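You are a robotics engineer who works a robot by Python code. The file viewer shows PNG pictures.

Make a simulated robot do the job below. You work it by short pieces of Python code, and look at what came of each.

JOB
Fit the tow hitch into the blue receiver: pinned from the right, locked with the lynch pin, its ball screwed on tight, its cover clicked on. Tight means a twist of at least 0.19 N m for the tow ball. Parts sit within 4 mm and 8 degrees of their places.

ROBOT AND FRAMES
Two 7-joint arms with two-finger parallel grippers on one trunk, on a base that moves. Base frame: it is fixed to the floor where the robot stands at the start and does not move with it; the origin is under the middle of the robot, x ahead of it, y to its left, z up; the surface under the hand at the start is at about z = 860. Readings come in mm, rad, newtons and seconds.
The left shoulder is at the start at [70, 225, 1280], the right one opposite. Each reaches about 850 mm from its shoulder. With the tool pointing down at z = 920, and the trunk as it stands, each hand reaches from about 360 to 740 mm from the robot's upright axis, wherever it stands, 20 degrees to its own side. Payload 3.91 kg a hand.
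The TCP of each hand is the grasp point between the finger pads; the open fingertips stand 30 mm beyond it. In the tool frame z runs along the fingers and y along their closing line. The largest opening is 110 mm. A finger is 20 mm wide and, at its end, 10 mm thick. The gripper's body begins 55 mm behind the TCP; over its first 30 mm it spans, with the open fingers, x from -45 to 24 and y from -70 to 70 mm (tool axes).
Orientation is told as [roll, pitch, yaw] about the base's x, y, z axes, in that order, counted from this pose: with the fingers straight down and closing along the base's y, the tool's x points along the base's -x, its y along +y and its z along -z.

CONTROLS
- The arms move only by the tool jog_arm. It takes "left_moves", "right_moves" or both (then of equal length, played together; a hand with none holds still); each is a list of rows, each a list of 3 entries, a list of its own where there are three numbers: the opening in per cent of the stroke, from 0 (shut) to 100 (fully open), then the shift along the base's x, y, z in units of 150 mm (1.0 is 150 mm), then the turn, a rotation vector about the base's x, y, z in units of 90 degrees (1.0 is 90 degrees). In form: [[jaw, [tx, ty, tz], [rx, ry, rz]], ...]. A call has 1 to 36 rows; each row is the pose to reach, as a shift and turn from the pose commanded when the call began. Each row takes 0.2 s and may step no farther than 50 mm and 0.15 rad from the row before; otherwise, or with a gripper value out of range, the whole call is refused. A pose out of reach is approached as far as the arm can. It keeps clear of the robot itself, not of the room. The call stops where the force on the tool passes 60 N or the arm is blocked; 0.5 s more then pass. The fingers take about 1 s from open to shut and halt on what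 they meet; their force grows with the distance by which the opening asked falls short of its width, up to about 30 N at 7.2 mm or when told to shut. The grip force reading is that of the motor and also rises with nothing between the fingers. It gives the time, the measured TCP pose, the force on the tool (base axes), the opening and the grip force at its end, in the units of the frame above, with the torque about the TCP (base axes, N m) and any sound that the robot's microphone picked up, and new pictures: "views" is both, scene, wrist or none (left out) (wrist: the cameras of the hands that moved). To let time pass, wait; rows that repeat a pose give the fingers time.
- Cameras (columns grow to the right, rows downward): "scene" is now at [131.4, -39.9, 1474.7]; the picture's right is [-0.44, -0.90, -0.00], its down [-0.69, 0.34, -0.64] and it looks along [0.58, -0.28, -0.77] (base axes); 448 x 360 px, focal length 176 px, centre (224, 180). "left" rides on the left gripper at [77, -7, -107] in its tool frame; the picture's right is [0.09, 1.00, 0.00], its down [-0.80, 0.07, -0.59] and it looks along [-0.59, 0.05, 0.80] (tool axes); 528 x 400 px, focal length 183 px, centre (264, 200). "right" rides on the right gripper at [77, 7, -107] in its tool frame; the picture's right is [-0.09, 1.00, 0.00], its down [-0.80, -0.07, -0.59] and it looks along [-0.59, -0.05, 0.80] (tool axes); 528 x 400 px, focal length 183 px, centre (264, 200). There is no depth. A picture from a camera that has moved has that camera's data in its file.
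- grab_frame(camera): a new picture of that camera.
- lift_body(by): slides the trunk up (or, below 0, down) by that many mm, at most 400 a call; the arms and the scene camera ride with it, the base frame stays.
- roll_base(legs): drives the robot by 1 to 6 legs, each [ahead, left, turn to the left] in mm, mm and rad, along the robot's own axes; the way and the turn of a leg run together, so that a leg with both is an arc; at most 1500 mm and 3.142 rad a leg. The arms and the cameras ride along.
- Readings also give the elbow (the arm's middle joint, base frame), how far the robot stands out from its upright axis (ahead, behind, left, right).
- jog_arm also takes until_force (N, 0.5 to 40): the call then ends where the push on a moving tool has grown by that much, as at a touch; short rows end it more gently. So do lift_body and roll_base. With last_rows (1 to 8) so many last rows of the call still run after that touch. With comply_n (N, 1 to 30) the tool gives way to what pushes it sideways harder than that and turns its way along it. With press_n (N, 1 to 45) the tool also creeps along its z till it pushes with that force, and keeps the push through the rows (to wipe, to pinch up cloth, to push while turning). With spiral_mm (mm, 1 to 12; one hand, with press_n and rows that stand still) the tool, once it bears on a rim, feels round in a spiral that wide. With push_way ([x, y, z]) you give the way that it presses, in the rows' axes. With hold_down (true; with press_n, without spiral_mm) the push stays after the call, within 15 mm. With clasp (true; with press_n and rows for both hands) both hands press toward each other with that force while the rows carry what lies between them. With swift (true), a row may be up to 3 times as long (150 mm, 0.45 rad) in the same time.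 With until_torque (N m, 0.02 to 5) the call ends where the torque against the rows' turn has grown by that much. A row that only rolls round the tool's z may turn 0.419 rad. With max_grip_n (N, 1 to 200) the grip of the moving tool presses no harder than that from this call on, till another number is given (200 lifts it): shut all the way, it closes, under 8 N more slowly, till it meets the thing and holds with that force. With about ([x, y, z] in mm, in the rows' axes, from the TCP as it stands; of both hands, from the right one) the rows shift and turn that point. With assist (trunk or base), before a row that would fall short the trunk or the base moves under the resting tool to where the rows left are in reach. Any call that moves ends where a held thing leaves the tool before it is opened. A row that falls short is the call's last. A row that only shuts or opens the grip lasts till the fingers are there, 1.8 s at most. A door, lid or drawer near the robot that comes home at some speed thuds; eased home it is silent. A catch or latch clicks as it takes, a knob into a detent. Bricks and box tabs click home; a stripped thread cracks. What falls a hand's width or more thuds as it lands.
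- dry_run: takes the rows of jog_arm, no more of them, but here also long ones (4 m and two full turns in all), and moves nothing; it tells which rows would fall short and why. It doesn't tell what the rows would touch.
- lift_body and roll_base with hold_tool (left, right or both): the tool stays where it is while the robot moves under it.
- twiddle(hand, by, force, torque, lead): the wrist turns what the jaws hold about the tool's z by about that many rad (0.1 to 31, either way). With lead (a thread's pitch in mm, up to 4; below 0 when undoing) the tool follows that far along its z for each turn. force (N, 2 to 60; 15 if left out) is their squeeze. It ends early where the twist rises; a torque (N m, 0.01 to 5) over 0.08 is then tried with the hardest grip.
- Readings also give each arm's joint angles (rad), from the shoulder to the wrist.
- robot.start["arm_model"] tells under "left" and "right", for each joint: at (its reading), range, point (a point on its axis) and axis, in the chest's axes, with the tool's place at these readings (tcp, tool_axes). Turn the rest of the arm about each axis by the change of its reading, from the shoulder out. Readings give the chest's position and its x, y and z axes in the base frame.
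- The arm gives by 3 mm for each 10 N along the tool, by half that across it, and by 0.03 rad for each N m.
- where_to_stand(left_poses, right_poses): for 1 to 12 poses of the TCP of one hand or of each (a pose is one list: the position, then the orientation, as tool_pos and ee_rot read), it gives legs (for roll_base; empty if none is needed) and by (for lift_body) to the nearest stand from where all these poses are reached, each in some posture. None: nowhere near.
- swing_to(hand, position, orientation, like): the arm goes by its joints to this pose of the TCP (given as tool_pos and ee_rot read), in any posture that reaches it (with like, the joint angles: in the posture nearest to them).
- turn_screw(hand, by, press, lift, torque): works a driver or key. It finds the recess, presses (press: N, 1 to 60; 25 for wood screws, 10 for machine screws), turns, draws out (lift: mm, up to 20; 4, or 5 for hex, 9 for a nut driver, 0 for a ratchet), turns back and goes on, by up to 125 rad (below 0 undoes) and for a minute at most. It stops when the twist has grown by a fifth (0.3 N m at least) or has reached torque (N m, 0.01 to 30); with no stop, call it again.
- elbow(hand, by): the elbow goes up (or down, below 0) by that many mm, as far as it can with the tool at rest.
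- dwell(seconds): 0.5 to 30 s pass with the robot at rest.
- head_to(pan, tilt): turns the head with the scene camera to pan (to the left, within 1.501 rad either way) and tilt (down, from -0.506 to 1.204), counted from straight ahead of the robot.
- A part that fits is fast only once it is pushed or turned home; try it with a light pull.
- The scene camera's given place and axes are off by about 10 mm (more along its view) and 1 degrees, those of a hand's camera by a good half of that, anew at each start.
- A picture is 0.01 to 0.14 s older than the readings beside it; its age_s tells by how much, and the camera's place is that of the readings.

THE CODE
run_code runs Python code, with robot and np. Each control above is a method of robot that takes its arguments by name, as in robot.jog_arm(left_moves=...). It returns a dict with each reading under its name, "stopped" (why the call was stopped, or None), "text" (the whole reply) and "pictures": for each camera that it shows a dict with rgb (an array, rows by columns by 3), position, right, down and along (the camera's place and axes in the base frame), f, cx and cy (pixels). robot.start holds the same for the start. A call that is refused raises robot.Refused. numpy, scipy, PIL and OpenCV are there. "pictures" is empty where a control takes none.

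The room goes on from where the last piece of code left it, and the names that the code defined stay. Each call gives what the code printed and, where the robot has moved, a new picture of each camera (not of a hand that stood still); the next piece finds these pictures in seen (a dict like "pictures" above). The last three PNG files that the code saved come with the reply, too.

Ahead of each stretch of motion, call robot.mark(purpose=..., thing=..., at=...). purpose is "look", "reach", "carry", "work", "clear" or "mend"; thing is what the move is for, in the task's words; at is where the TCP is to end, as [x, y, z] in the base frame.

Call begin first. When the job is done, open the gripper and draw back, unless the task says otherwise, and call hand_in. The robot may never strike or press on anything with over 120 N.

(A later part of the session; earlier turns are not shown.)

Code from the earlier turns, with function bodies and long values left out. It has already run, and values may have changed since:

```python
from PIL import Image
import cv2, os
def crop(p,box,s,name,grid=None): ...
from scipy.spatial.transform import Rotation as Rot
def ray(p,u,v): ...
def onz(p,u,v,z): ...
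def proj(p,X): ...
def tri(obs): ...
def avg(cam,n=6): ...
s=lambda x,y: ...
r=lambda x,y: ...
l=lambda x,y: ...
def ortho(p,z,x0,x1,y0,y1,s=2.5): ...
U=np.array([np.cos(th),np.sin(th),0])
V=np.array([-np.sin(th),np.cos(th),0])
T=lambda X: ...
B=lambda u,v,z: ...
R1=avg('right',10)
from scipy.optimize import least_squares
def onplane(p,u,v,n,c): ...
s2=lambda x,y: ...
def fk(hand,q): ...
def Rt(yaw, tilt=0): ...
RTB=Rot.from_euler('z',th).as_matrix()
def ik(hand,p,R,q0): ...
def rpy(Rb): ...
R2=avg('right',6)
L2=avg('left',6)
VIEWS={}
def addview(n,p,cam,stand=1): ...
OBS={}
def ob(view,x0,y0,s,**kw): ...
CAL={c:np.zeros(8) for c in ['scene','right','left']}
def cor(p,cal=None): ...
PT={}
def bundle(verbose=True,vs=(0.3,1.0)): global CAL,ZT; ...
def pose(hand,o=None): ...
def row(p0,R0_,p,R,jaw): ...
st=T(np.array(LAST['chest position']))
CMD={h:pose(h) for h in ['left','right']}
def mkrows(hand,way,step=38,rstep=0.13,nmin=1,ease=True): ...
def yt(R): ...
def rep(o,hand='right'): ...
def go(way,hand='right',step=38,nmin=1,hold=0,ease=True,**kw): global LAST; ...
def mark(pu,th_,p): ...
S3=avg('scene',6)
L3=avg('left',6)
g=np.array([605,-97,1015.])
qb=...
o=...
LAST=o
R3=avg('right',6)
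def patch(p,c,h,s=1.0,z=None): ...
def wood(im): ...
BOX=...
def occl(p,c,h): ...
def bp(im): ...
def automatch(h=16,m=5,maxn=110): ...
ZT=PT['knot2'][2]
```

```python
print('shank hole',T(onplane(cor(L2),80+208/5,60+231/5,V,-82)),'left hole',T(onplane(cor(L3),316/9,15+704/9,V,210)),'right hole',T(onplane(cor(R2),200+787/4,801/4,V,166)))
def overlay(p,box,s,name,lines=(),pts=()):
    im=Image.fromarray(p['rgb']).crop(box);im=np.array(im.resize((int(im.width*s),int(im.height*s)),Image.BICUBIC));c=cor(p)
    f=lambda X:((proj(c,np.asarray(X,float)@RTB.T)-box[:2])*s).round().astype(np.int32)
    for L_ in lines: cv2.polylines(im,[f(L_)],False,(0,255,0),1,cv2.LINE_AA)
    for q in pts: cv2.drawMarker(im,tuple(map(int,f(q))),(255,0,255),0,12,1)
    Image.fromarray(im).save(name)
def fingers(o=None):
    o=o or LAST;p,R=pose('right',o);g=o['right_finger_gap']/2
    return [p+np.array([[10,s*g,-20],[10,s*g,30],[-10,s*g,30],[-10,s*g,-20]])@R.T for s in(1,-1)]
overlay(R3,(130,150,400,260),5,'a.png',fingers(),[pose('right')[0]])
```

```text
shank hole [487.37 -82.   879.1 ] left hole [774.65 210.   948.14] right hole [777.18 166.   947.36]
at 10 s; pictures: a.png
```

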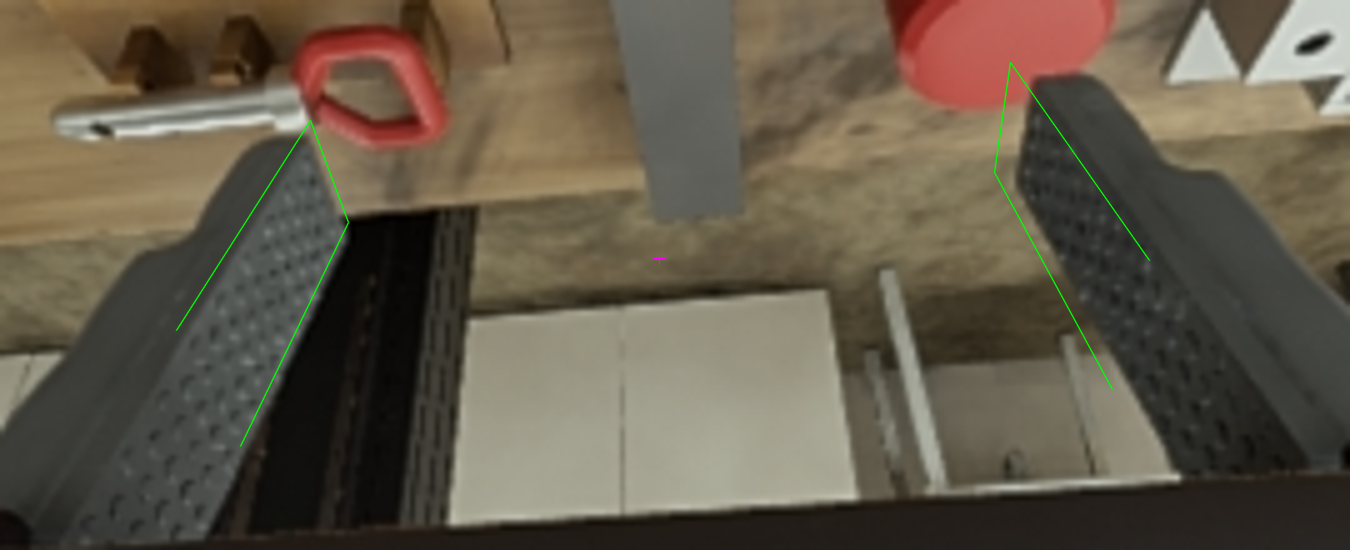

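```python
ims=np.mean([R1['rgb'],R2['rgb'],R3['rgb']],0).astype(np.uint8)
def tile(items,name,cols=None):
    I=[Image.fromarray(p['rgb'] if isinstance(p,dict) else p).crop(b).resize((int((b[2]-b[0])*s),int((b[3]-b[1])*s)),Image.BICUBIC) for p,b,s in items]
    cols=cols or len(I);w=max(i.width for i in I);h=max(i.height for i in I);im=Image.new('RGB',(w*cols,h*int(np.ceil(len(I)/cols))))
    for k,i in enumerate(I): im.paste(i,((k%cols)*w,(k//cols)*h))
    im.save(name)
tile([(ims,(x-12,y-12,x+13,y+13),12) for x,y in [(118,283),(181,279),(341,270),(410,266)]],'a.png')
tile([(R1,(165,165,215,215),10),(R1,(320,155,370,205),10),(R2,(165,165,215,215),10),(R2,(320,155,370,205),10)],'b.png',2)
pr,Rr=pose('right');print((T(R3['position'])-pr)@Rr,[T(R3[k])@Rr*100 for k in('right','down','along')])
```

```text
[  78.14    7.87 -106.32] [array([-8.75, 99.61, -0.01]), array([-80.1 ,  -7.05, -59.46]), array([-59.23,  -5.2 ,  80.39])]
at 10 s; pictures: a.png, b.png
```

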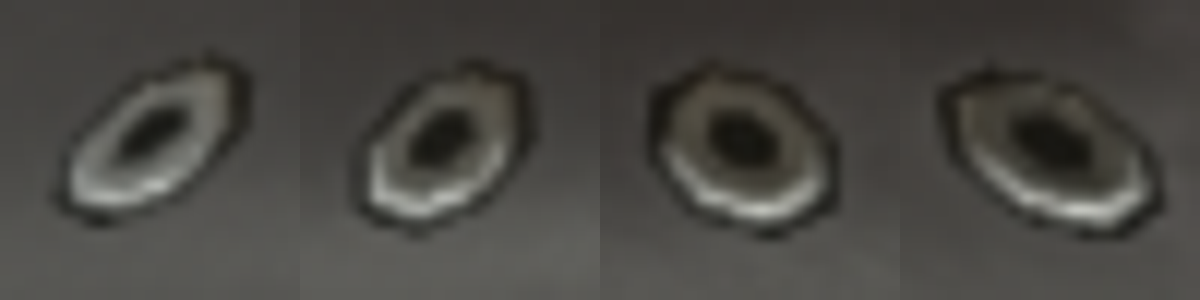

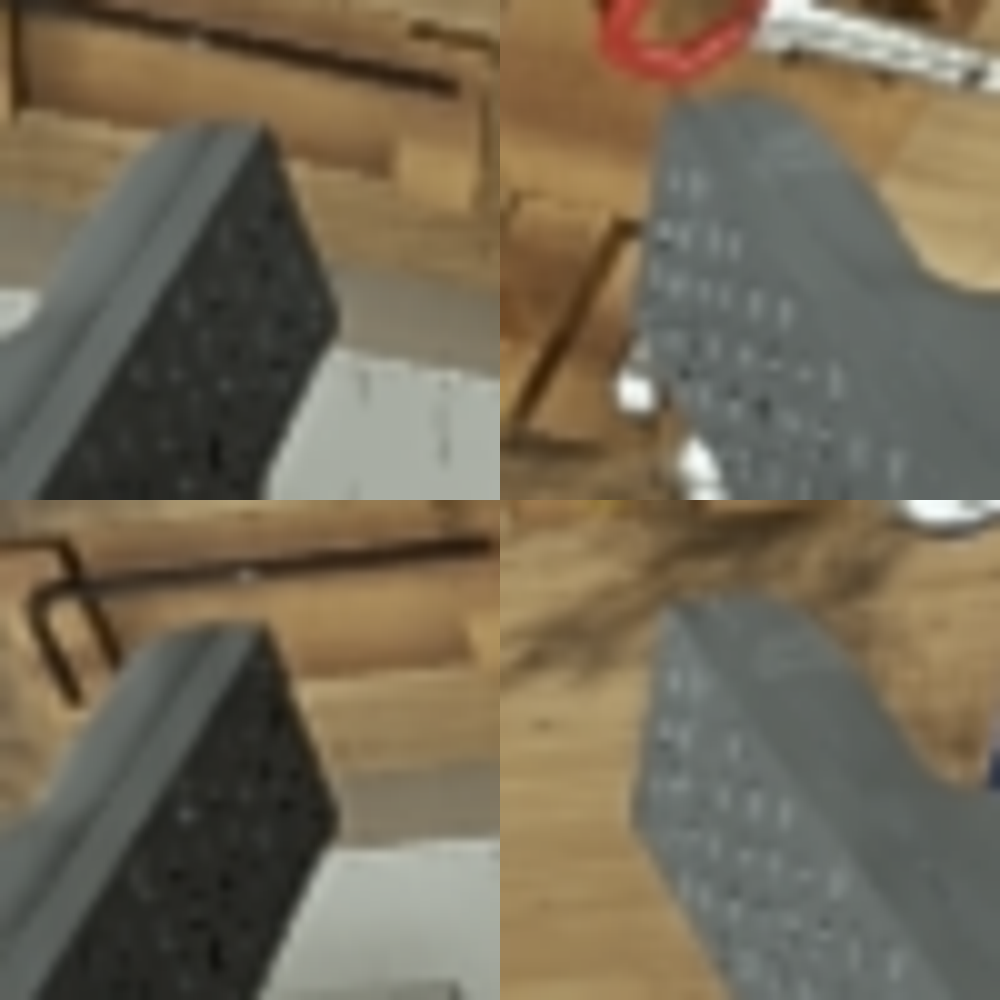

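```python
for i in range(3):
    g_=robot.grab_frame(camera='right');print(list(g_.keys())[:8],g_['pictures']['right']['position'],g_.get('right_tool_pos'),g_.get('right_ee_rot'))
for p,o_ in [(R1,robot.start),(R2,{'right_tool_pos':[429.0,-340.2,1243.2],'right_ee_rot':[0.002,0.003,-0.359]}),(R3,LAST)]:
    pr,Rr=pose('right',o_);print((T(p['position'])-pr)@Rr,[T(p[k])@Rr*100 for k in('right','down','along')])
MC=np.array([[-.0875,.9961,0],[-.8010,-.0705,-.5946],[-.5923,-.0520,.8039]]).T;u_,s_,v_=np.linalg.svd(MC);MC=u_@v_
PC=np.array([78.,7.2,-107.])
SELF={'position':PC,'right':MC[:,0],'down':MC[:,1],'along':MC[:,2],'f':183.3,'cx':264.,'cy':200.,'cam':'right','stand':1,'name':'self'}
uvs=np.array([(165+26.4,165+12.2),(320+16.8,155+9.9),(165+34.2,165+32.7),(320+13.0,155+32.5),
 (106+152/12,271+135/12),(169+143/12,267+139/12),(329+143/12,258+140/12),(398+151/12,254+141/12)])
def selfres(cal,w):
    hw,zt,sx,sz,y1,y2=w
    X=np.array([[hw,-55,zt],[hw,55,zt],[-hw,-55,zt],[-hw,55,zt],[sx,-y1,sz],[sx,-y2,sz],[sx,y2,sz],[sx,y1,sz]])
    return (proj(cor(SELF,cal),X)-uvs).ravel()
def f(x):
    return np.r_[selfres({'right':np.r_[x[:6],0,0]},x[6:])/0.2,x[:6]/[4,4,7,10,10,10],(x[6]-10)/.5,(x[7]-30)/.5,(x[8]-24)/1.5]
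s_=least_squares(f,np.r_[np.zeros(6),10,30,24,-68,50,28]);print(s_.x,s_.fun,np.sqrt(np.diag(np.linalg.inv(s_.jac.T@s_.jac))))
print(MC@s_.x[:3],MC@CAL['right'][:3])
```

```text
['stopped', 'text', 'taken', 'pictures'] [ 635.7 -342.6 1087.6] None None
['stopped', 'text', 'taken', 'pictures'] [ 635.7 -342.6 1087.6] None None
['stopped', 'text', 'taken', 'pictures'] [ 635.7 -342.6 1087.6] None None
[  78.41    6.94 -107.79] [array([-8.73, 99.62,  0.03]), array([-80.16,  -7.  , -59.38]), array([-59.15,  -5.21,  80.46])]
[  77.63    6.13 -106.56] [array([-8.75, 99.61,  0.21]), array([-80.07,  -6.91, -59.51]), array([-59.26,  -5.38,  80.37])]
[  78.14    7.87 -106.32] [array([-8.75, 99.61, -0.01]), array([-80.1 ,  -7.05, -59.46]), array([-59.23,  -5.2 ,  80.39])]
[ -1.2   -4.78  12.48  -1.53   5.9    4.68   9.89  29.9   23.66 -62.91  44.4   24.36] [ 0.38 -0.88 -0.36  0.6  -0.27  0.45  0.46 -0.2   0.15 -0.19 -0.17  0.56 -0.19 -0.11  0.13 -0.24 -0.3  -1.19  1.78 -0.15  0.59  0.47 -0.22 -0.19 -0.22] [0.23 1.17 0.47 7.84 1.51 0.97 0.1  0.5  1.13 0.93 0.99 0.54]
[-3.46 -1.51 12.87] [-2.85 -0.07  7.07]
at 10 s; pictures: none, as the robot has not moved
```

```python
CAL['w']=np.zeros(7);W0=np.array([10,30,24,-63,44,24,0.])
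SELFOBS=[]  # (gap, index of corner, uv) for other openings
def selfres(cal):
    hw,zt,sx,sz,y1,y2,dg=W0+cal['w'];g=55+dg
    X=[[hw,-g,zt],[hw,g,zt],[-hw,-g,zt],[-hw,g,zt],[sx,-y1,sz],[sx,-y2,sz],[sx,y2,sz],[sx,y1,sz]]+[[a*hw,b*(gp/2+dg),zt] for gp,a,b,_ in SELFOBS]
    return (proj(cor(SELF,cal),np.array(X))-np.array(list(uvs)+[q[3] for q in SELFOBS])).ravel()/0.25
def bundle(verbose=True,vs=(0.5,1.0)):
    global CAL,ZT
    names=[k for k in OBS if len(OBS[k])>=2];vn=sorted({v for k in names for v in OBS[k]})
    X0=np.array([tri([(cor(VIEWS[v]),*uv) for v,uv in OBS[k].items()])[0] if not k.startswith('t_') else B(*map(float,k.split('_')[1:]),ZT) for k in names])
    keys=['scene','right','left','base','w']+vn
    sig={'scene':[8,8,15,15,15,15,1.5,1],'right':[4,4,9,10,10,10,1,1],'left':[4,4,9,10,10,10,1,1],'base':[3,3,.3,.5,.5,5],'w':[.5,.5,1.5,10,10,10,.5]}
    for v in vn: sig[v]=[vs[0]]*3+[vs[1]]*3
    sg=np.concatenate([sig[k] for k in keys]);off=np.cumsum([0]+[len(sig[k]) for k in keys]);nc=off[-1]
    c0=np.concatenate([CAL.get(k,np.zeros(6)) for k in keys])
    idx={v:[i for i,k in enumerate(names) if v in OBS[k]] for v in vn};uv={v:np.array([OBS[names[i]][v] for i in idx[v]]) for v in vn}
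    tab=np.array([k.startswith('t_') for k in names])
    def unpack(x): return {k:x[off[i]:off[i+1]] for i,k in enumerate(keys)},x[nc],x[nc+1:].reshape(-1,3)
    def f(x):
        cal,zt,X=unpack(x)
        return np.concatenate([((proj(cor(VIEWS[v],cal),X[idx[v]])-uv[v])/0.25).ravel() for v in vn]+[(X[tab,2]-zt)/0.1,x[:nc]/sg,[(zt-860)/20],selfres(cal)])
    x=np.r_[c0,ZT,X0.ravel()]
    rowpt=np.concatenate([np.repeat(idx[v],2) for v in vn]+[np.where(tab)[0]]).astype(int);nobs=sum(2*len(idx[v]) for v in vn)
    for it in range(12):
        r0=f(x);J=np.zeros((len(r0),len(x)))
        for j in range(nc+1):
            d=x.copy();d[j]+=1e-3;J[:,j]=(f(d)-r0)/1e-3
        for a in range(3):
            d=x.copy();d[nc+1+a::3]+=1e-3;g=(f(d)-r0)/1e-3;J[np.arange(len(rowpt)),nc+1+3*rowpt+a]=g[:len(rowpt)]
        w=np.ones(len(r0))
        if it>1: w[:nobs]=1/(1+(r0[:nobs]/2)**2)
        H=J.T@(J*w[:,None]);x=x-np.linalg.solve(H,J.T@(w*r0))
    cal,ZT,X=unpack(x);CAL.update(cal);r0=f(x);sd=np.sqrt(np.diag(np.linalg.inv(H)))
    for i,k in enumerate(keys): print(k,CAL[k],*(('+-',sd[off[i]:off[i+1]]) if i<3 else()))
    print('table z',ZT,sd[nc],'median px',np.median(abs(r0[:nobs]))*.25,len(names),'self',abs(selfres(CAL)).max()*.25)
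    for i,k in enumerate(names):
        PT[k]=X[i]
        if verbose and not k.startswith('t_'): print(k,T(X[i]),'maxres',max(np.abs(proj(cor(VIEWS[v]),X[i])-q).max() for v,q in OBS[k].items()).round(2),len(OBS[k]))
bundle()
print('shank hole',T(onplane(cor(L2),80+208/5,60+231/5,V,-82)),'left hole',T(onplane(cor(L3),316/9,15+704/9,V,210)),'right hole',T(onplane(cor(R2),200+787/4,801/4,V,166)))
```

```text
scene [ 5.18 -1.11 -4.97  5.14  6.37 -2.26 -1.23  0.  ] +- [1.06 1.1  1.26 1.39 1.52 1.22 1.26 1.  ]
right [-0.88 -5.26  9.95 -6.64  4.    4.96 -1.03  0.  ] +- [0.17 0.35 0.79 1.31 1.03 0.84 0.89 1.  ]
left [-5.5  -2.32  0.47 11.92  7.66  7.81  0.15  0.  ] +- [0.74 0.86 0.9  1.29 1.24 1.15 0.91 1.  ]
base [-0.98 -0.56  0.07 -0.27 -0.08  0.88]
w [ 0.08 -0.17 -1.24 -0.36  2.72  1.63  0.95]
L1 [ 0.06 -0.17  0.14 -0.76 -0.2   0.35]
L2 [-0.03 -0.1   0.01  0.41  0.55  0.05]
L3 [-0.15  0.14 -0.17  0.74 -0.02 -0.41]
R1 [-0.18  0.19  0.03 -0.51  0.3   0.31]
R2 [ 0.33  0.58  0.18  0.97 -0.36  0.24]
R3 [-0.03 -0.65 -0.2   0.95 -0.11 -0.25]
S1 [ 0.09 -0.04  0.03  0.16 -0.15 -0.42]
S2 [ 0.03  0.01 -0.05 -0.02  0.02  0.1 ]
S3 [-0.11  0.05  0.02 -0.11  0.18  0.3 ]
table z 857.8578650512676 0.8457972212728063 median px 0.05344360120470526 136 self 0.17871975412089114
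hole [613.44 -96.56 873.71] maxres 0.2 7
cover [ 526.73 -185.9   898.88] maxres 0.46 6
pinhole [516.73  74.42 893.95] maxres 0.94 6
lynch [627.19 -24.91 928.62] maxres 1.06 6
bolt1 [ 650.35 -211.77  923.98] maxres 0.99 6
bolt2 [ 711.53 -210.49  921.6 ] maxres 0.45 6
knot1 [864.69 -52.17 858.84] maxres 0.31 5
knot2 [ 722.09 -156.11  858.24] maxres 0.27 6
rc2 [732.53 127.15 863.13] maxres 1.34 6
gh1 [ 513.2  -273.82  897.28] maxres 0.2 5
gh2 [ 780.2  -269.98  901.63] maxres 0.33 6
rb1 [746.23 141.71 868.93] maxres 0.28 5
rb2 [744.92 231.59 869.08] maxres 0.37 4
mtr [724.91 165.9  966.39] maxres 0.09 3
mtl [725.63 207.91 964.35] maxres 0.76 4
mbr [727.21 165.25 922.36] maxres 0.23 2
rhole [778.16 167.49 940.79] maxres 0.04 2
p1 [640.51 -71.78 874.18] maxres 0.31 3
p2 [ 641.15 -120.71  872.64] maxres 0.19 3
p3 [ 573.5  -122.09  873.8 ] maxres 0.07 2
p4 [572.25 -71.44 871.53] maxres 0.76 3
s1 [572.6  -81.31 889.58] maxres 0.25 3
s2 [ 572.97 -112.9   889.11] maxres 0.27 3
s3 [ 441.75 -114.85  889.19] maxres 0.09 2
s4 [441.48 -82.79 889.19] maxres 0.38 2
rb3 [835.41 232.57 867.44] maxres 0.15 3
mbl [724.35 209.51 924.  ] maxres 0.36 2
btl [831.62 210.39 965.09] maxres 0.24 2
rc3 [729.35 247.72 864.38] maxres 0.84 3
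rc4 [850.58 247.9  863.88] maxres 0.3 2
lab1 [755.63 206.09 964.18] maxres 0.53 3
lab2 [794.88 207.94 966.52] maxres 0.51 3
rb4 [839.04 143.7  867.23] maxres 0.75 3
shank hole [486.83 -82.   874.27] left hole [774.21 210.   943.27] right hole [776.75 166.   942.48]
at 10 s; pictures: none, as the robot has not moved
```

```python
Rg=Rt(180.75,20);g=np.array([566.3,-96.9,895.])
mark('reach','tow hitch',g)
go([((572,-96.9,935),Rg,48),(g,Rg,48)],step=30)
R4=avg('right',6);addview('R4',R4,'right');O4=LAST
def boxl(c,R,lo,hi):
    x0,y0,z0=lo;x1,y1,z1=hi
    L_=[[(x0,y0,z),(x1,y0,z),(x1,y1,z),(x0,y1,z),(x0,y0,z)] for z in(z0,z1)]+[[(x,y,z0),(x,y,z1)] for x in(x0,x1) for y in(y0,y1)]
    return [np.array(c)+np.array(l_)@R.T for l_ in L_]
def circ(c,R,r,ax=2,n=33):
    a=np.linspace(0,2*np.pi,n);e=[R[:,i] for i in range(3) if i!=ax]
    return np.array(c)+r*(np.outer(np.cos(a),e[0])+np.outer(np.sin(a),e[1]))
Rz=lambda d:Rot.from_euler('z',d,degrees=True).as_matrix()
def mountl(c,R): # origin: centre of the shank's end, x pointing out of that end
    return boxl(c,R,(-131.3,-16,-16),(0,16,16))+boxl(c,R,(-199.3,-25,-16),(-131.3,25,0))+[circ(c+R@[-171.8,0,0],R,7)]
Mc=np.array([441.6,-98.8,873.6]);MR=Rz(180.75)
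overlay(R4,(130,60,400,260),5,'a.png',fingers()+mountl(Mc,MR))
```

```text
t 11.5 stop None | p [566.17 -98.61 895.  ] yaw,tilt,roll [-179.4    20.      0.23] F [ 0.58 -1.6   0.  ] M [ 0.    0.   -0.03] gap 53.3 grip 1.1 q [1.751, 0.792, -2.3, 1.665, -1.21, 0.319, -0.794]
    right joints allow a turn about the tool's z of : [3.84, -2.269]
at 12 s; pictures: scene, right, a.png
```

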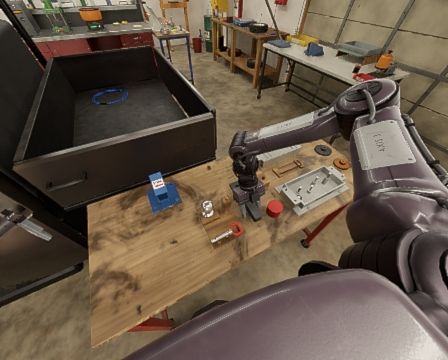

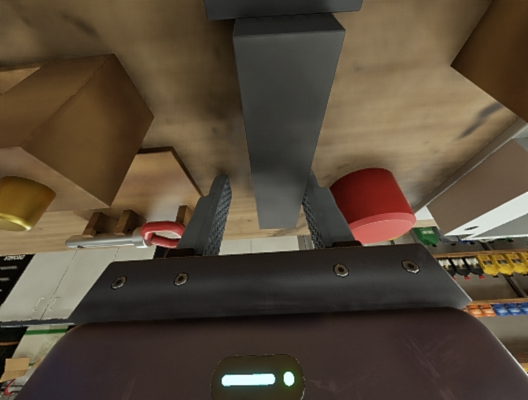

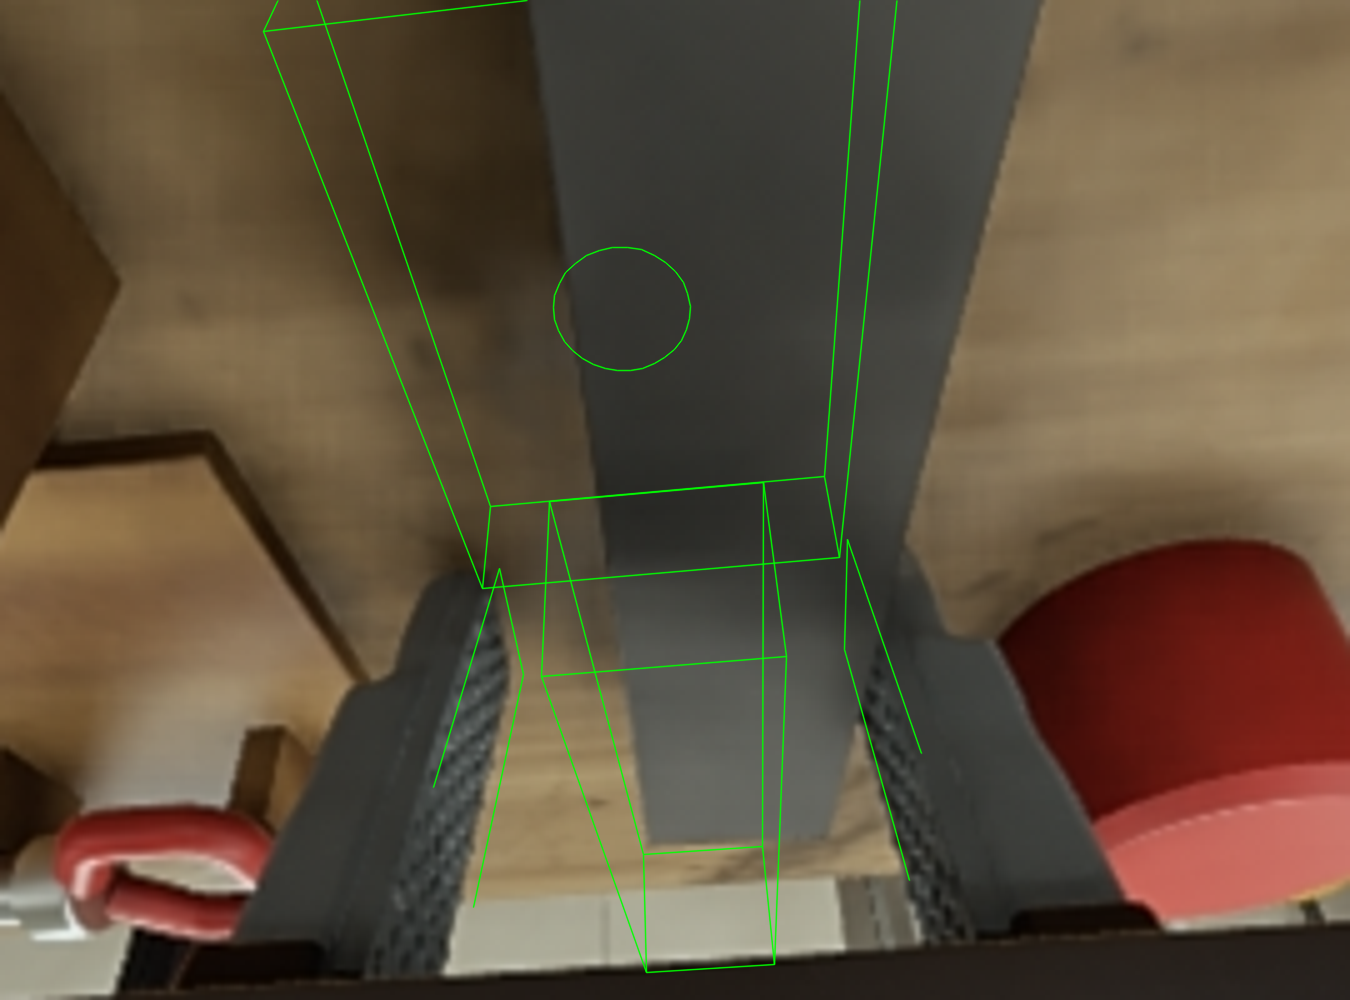

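```python
print(O4['text'])
R4b=avg('right',4);addview('R4b',R4b,'right');S4=avg('scene',6);addview('S4',S4,'scene')
crop(R4b,(150,0,400,260),4.5,'a.png');tile([(S3,(190,170,300,260),6),(S4,(190,170,300,260),6)],'b.png')
print(np.abs(R4b['rgb'].astype(float)-R4['rgb']).mean())
for q in [(233,40),(345,28),(260,229),(295,227)]: print(T(onz(cor(R4b),*q,889.5)))
print(proj(cor(R4b),PT['lynch']),proj(cor(R4b),PT['cover']),proj(cor(R4b),PT['pinhole']))
```

```text
time: 11.5
left_tool_pos: [674.2, 243.7, 1150.5]
left_ee_rot: [0.004, 0.003, 0.438]
left_contact_force: [0.8, -0.6, 0.0]
left_wrist_torque: [0.03, -0.01, -0.01]
left_finger_gap: 110.1
left_grasp_force: 0.0
left_joint angles: [2.693, 0.976, -2.388, 2.215, -1.398, 0.548, -2.875]
left_elbow: [540.8, 510.2, 1439.0]
right_tool_pos: [498.3, -286.3, 895.0]
right_ee_rot: [0.004, -0.349, 2.803]
right_contact_force: [0.0, -1.7, 0.0]
right_wrist_torque: [0.0, 0.0, -0.03]
right_finger_gap: 53.3
right_grasp_force: 1.1
right_joint angles: [1.751, 0.792, -2.3, 1.665, -1.21, 0.319, -0.794]
right_elbow: [349.3, -372.9, 1309.4]
right joints allow a turn about the tool's z of: [3.84, -2.269]
trunk travel left (down, up): [-775.0, 165.0]
robot x, y, heading: [229.0, 129.2, -0.359]
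stands out: [540.0, 265.0, 543.0, 509.0]
chest position: [231.3, 127.0, 1281.2]
chest axes: [[0.936, -0.3519, -0.0039], [0.3519, 0.936, 0.0003], [0.0036, -0.0016, 1.0]]
head pan, tilt: [-0.454, 0.874]
1.6691824494949494
[651.21 -94.45 889.5 ]
[ 651.27 -126.89  889.5 ]
[517.28 -90.49 889.5 ]
[ 516.69 -122.13  889.5 ]
[ 13.74 212.29] [375.92 227.26] [ 83.4  245.14]
at 12 s; pictures: a.png, b.png
```

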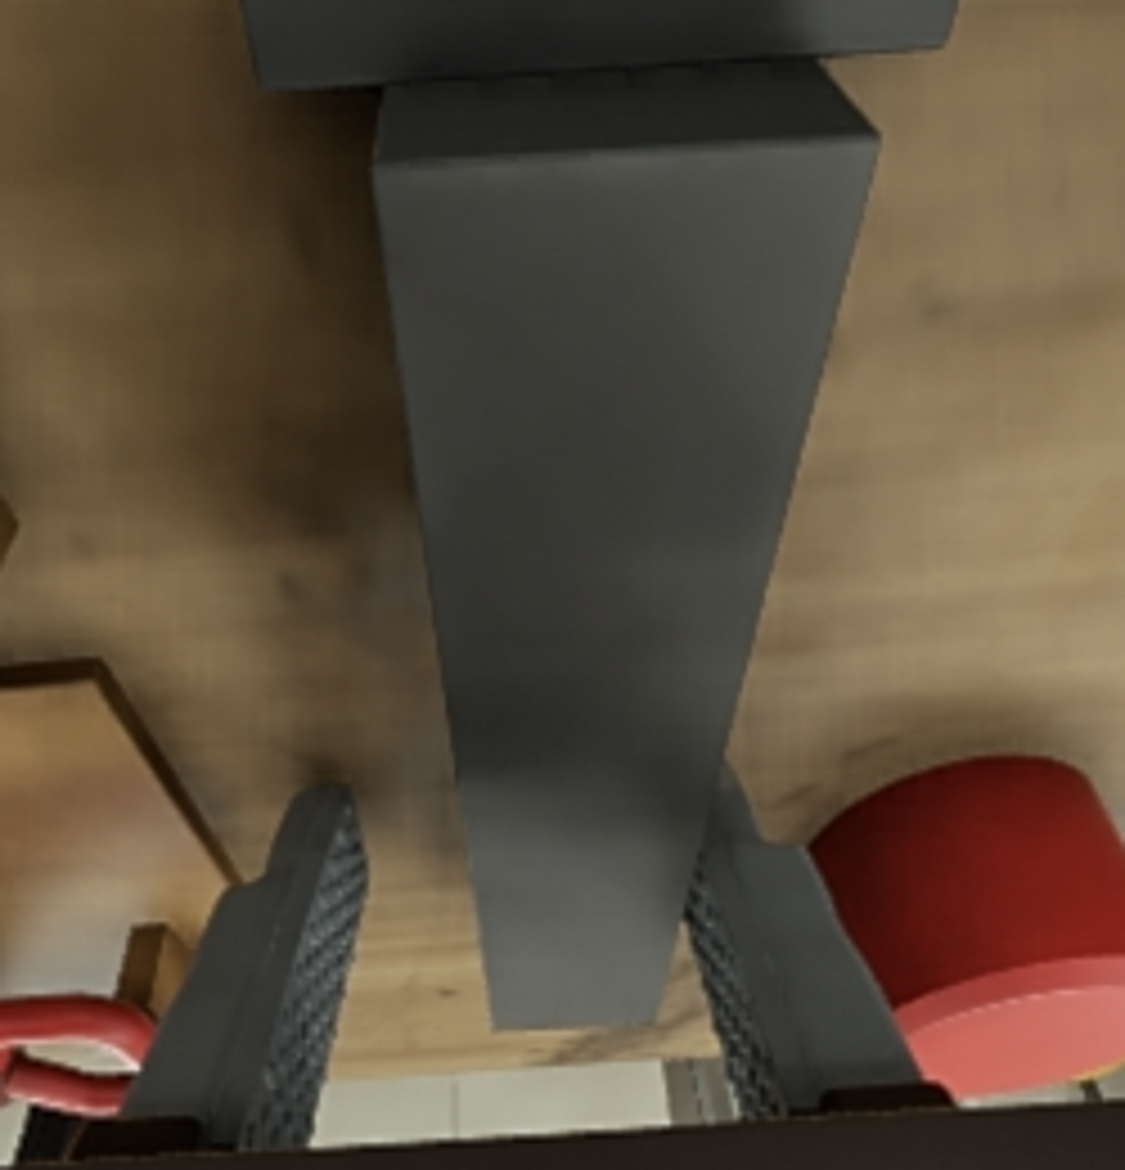

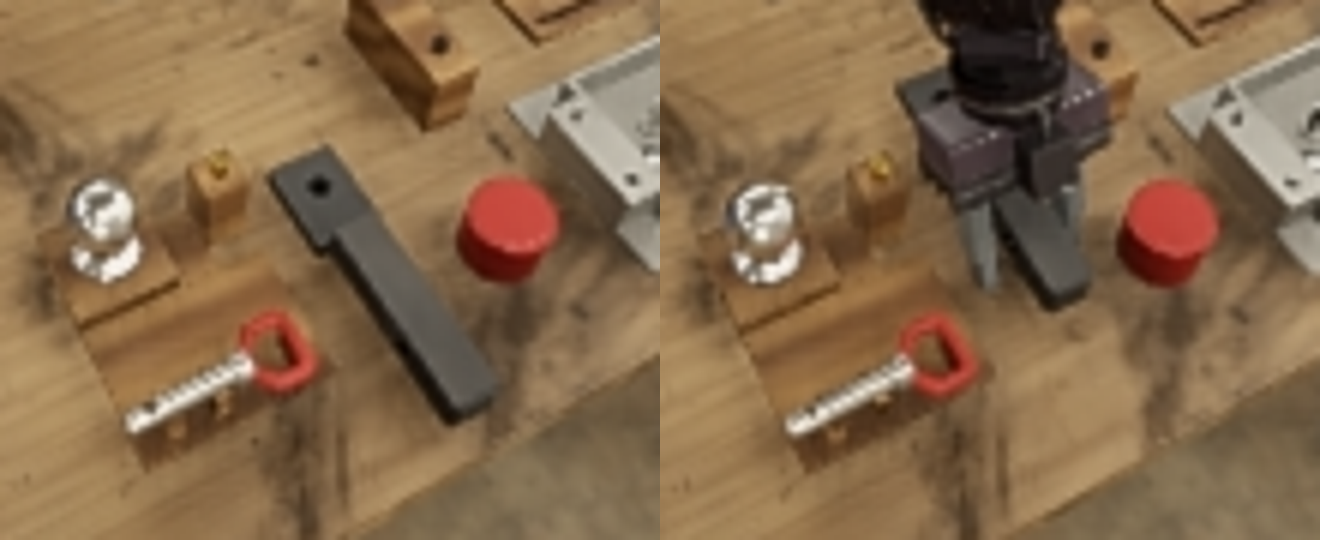

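```python
def campose(p):
    M=np.array([T(p[k]) for k in('right','down','along')]).T;R=M@MC.T;u_,_,v_=np.linalg.svd(R);R=u_@v_
    return T(p['position'])-R@PC,R
print(campose(R4b)[0],yt(campose(R4b)[1]))
Rg=Rt(178.2,20);g=np.array([644.5,-109.6,895.])
mark('mend','tow hitch',g)
go([((578,-106.5,895.5),Rg,48),(g,Rg,48)],step=22)
R5=avg('right',6);addview('R5',R5,'right');O5=LAST;print(campose(R5)[0],yt(campose(R5)[1]))
MR=Rz(178.13);Mc=np.array([651.4,-110.7,873.6])+MR@[131.3,0,0]
overlay(R5,(170,90,360,260),6,'a.png',fingers()+mountl(Mc,MR))
```

```text
[565.31 -97.38 894.52] [-179.4    19.95    0.13]
t 12.8 stop None | p [ 645.41 -108.71  893.5 ] yaw,tilt,roll [178.48  20.17   0.17] F [-0.79  0.14 -0.3 ] M [ 0.02  0.04 -0.01] gap 53.1 grip 0.0 q [1.684, 0.595, -2.302, 1.267, -1.239, 0.497, -0.939]
    right joints allow a turn about the tool's z of : [4.014, -2.094]
[ 644.61 -108.28  893.76] [178.35  20.18   0.13]
at 13 s; pictures: scene, right, a.png
```

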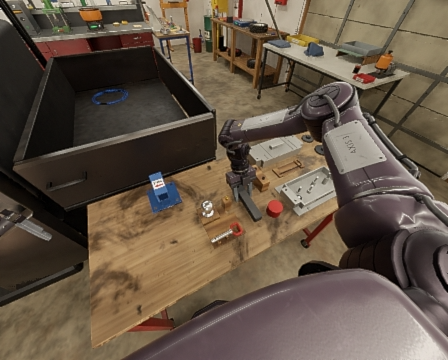

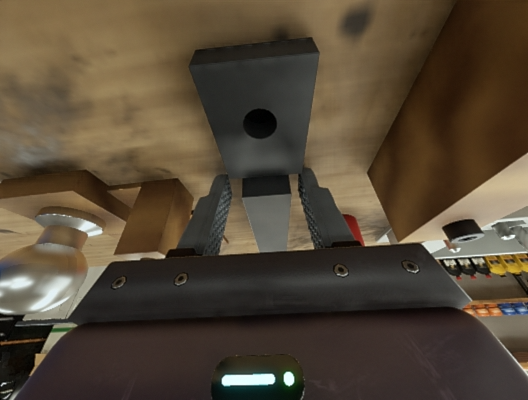

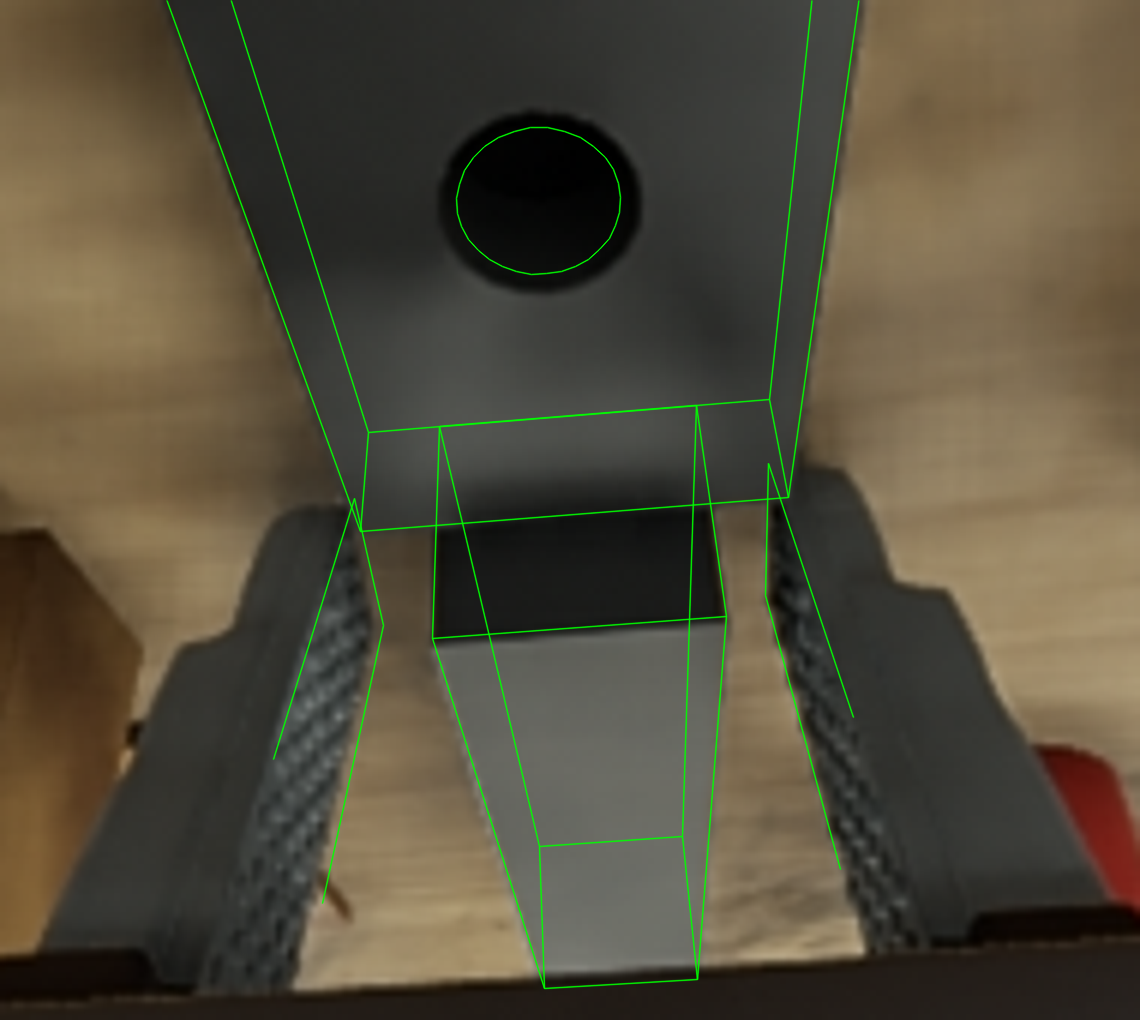

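```python
g=np.array([644.5,-110.8,895.])
mark('reach','tow hitch',g)
o=go([(g,Rg,0)],hold=3)
R6=avg('right',4);addview('R6',R6,'right');O6=LAST
if 27<o['right_finger_gap']<34 and o['right_grasp_force']>15:
    mark('carry','tow hitch',(592,165,1015))
    go([((644,-110,950),Rg,0),((632,-70,1012),Rt(158,20),0),((605,70,1022),Rt(105,20),0),((592,165,1015),Rt(55,20),0)])
    R7=avg('right',6);addview('R7',R7,'right');O7=LAST;print(campose(R7)[0],yt(campose(R7)[1]))
    tile([(R6,(170,20,360,260),3.5),(R7,(170,20,360,260),3.5)],'a.png')
```

```text
t 13.8 stop None | p [ 645.16 -110.08  893.7 ] yaw,tilt,roll [178.25  20.23   0.17] F [ 2.36 -0.63 -0.4 ] M [-0.03  0.01  0.  ] gap 31.9 grip 29.8 q [1.684, 0.599, -2.302, 1.265, -1.241, 0.501, -0.941]
    left_mean force : [0.0, 0.35, -0.51]
    right_mean force : [1.17, -0.66, -0.22]
    right joints allow a turn about the tool's z of : [4.014, -2.094]
t 18.0 stop None | p [ 591.75  165.89 1014.  ] yaw,tilt,roll [55.12 19.88  0.23] F [ -0.37  -0.45 -10.4 ] M [-0.28  0.15  0.01] gap 31.9 grip 29.9 q [1.691, 0.621, -1.756, 2.086, -1.114, -0.133, 2.039]
    right joints allow a turn about the tool's z of : [1.047, -5.411]
[ 593.02  166.05 1013.46] [55.13 19.77  0.22]
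at 18 s; pictures: scene, right, a.png
```

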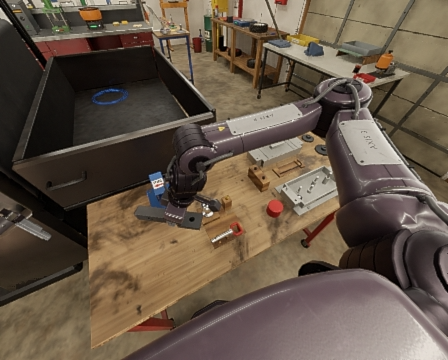

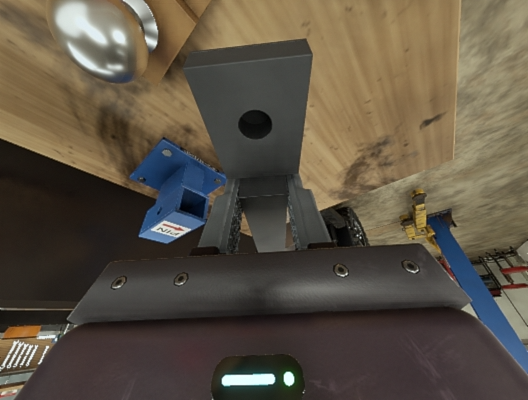

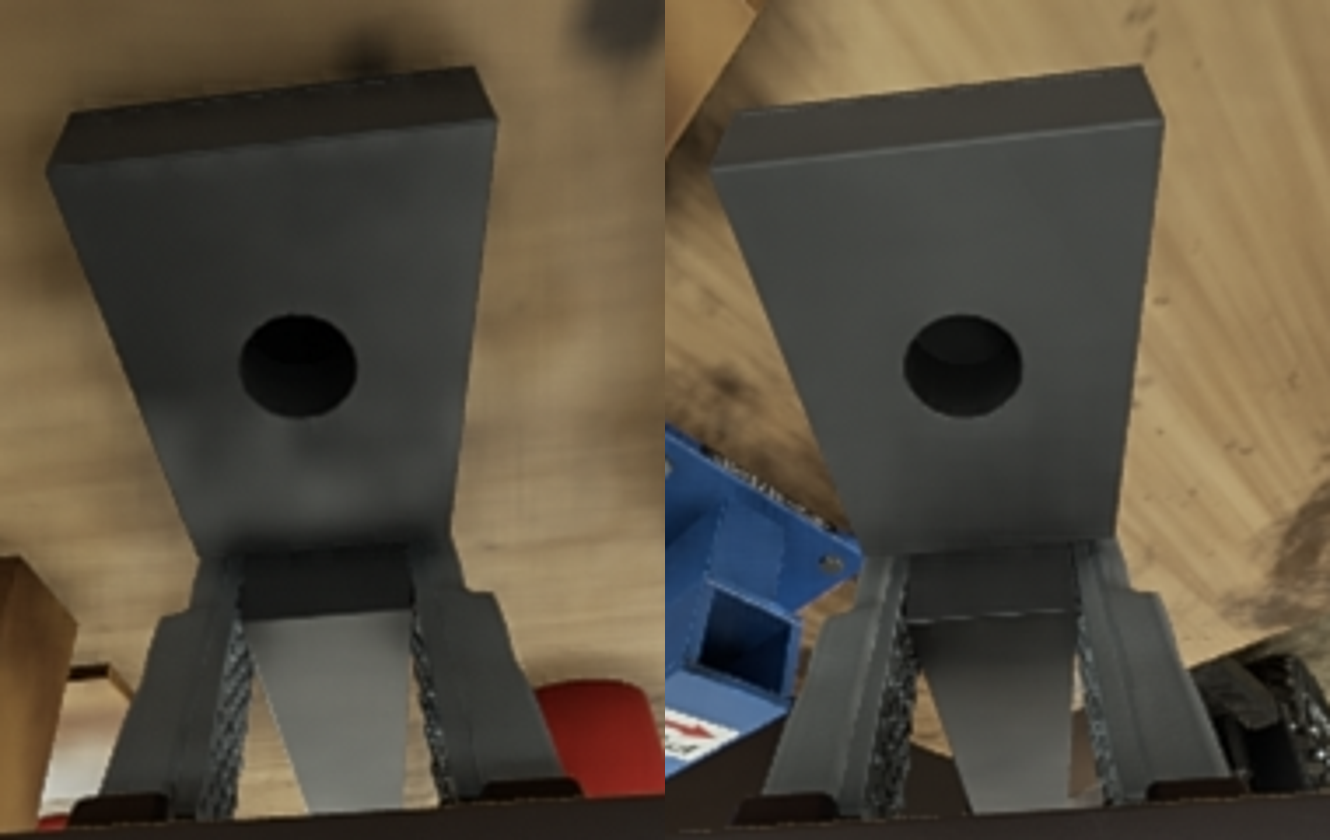

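```python
crop(R7,(120,130,235,250),9,'a.png');crop(R7,(170,25,330,260),5,'b.png');crop(R7,(30,0,230,110),6,'c.png')
```

```text
at 18 s; pictures: a.png, b.png, c.png
```

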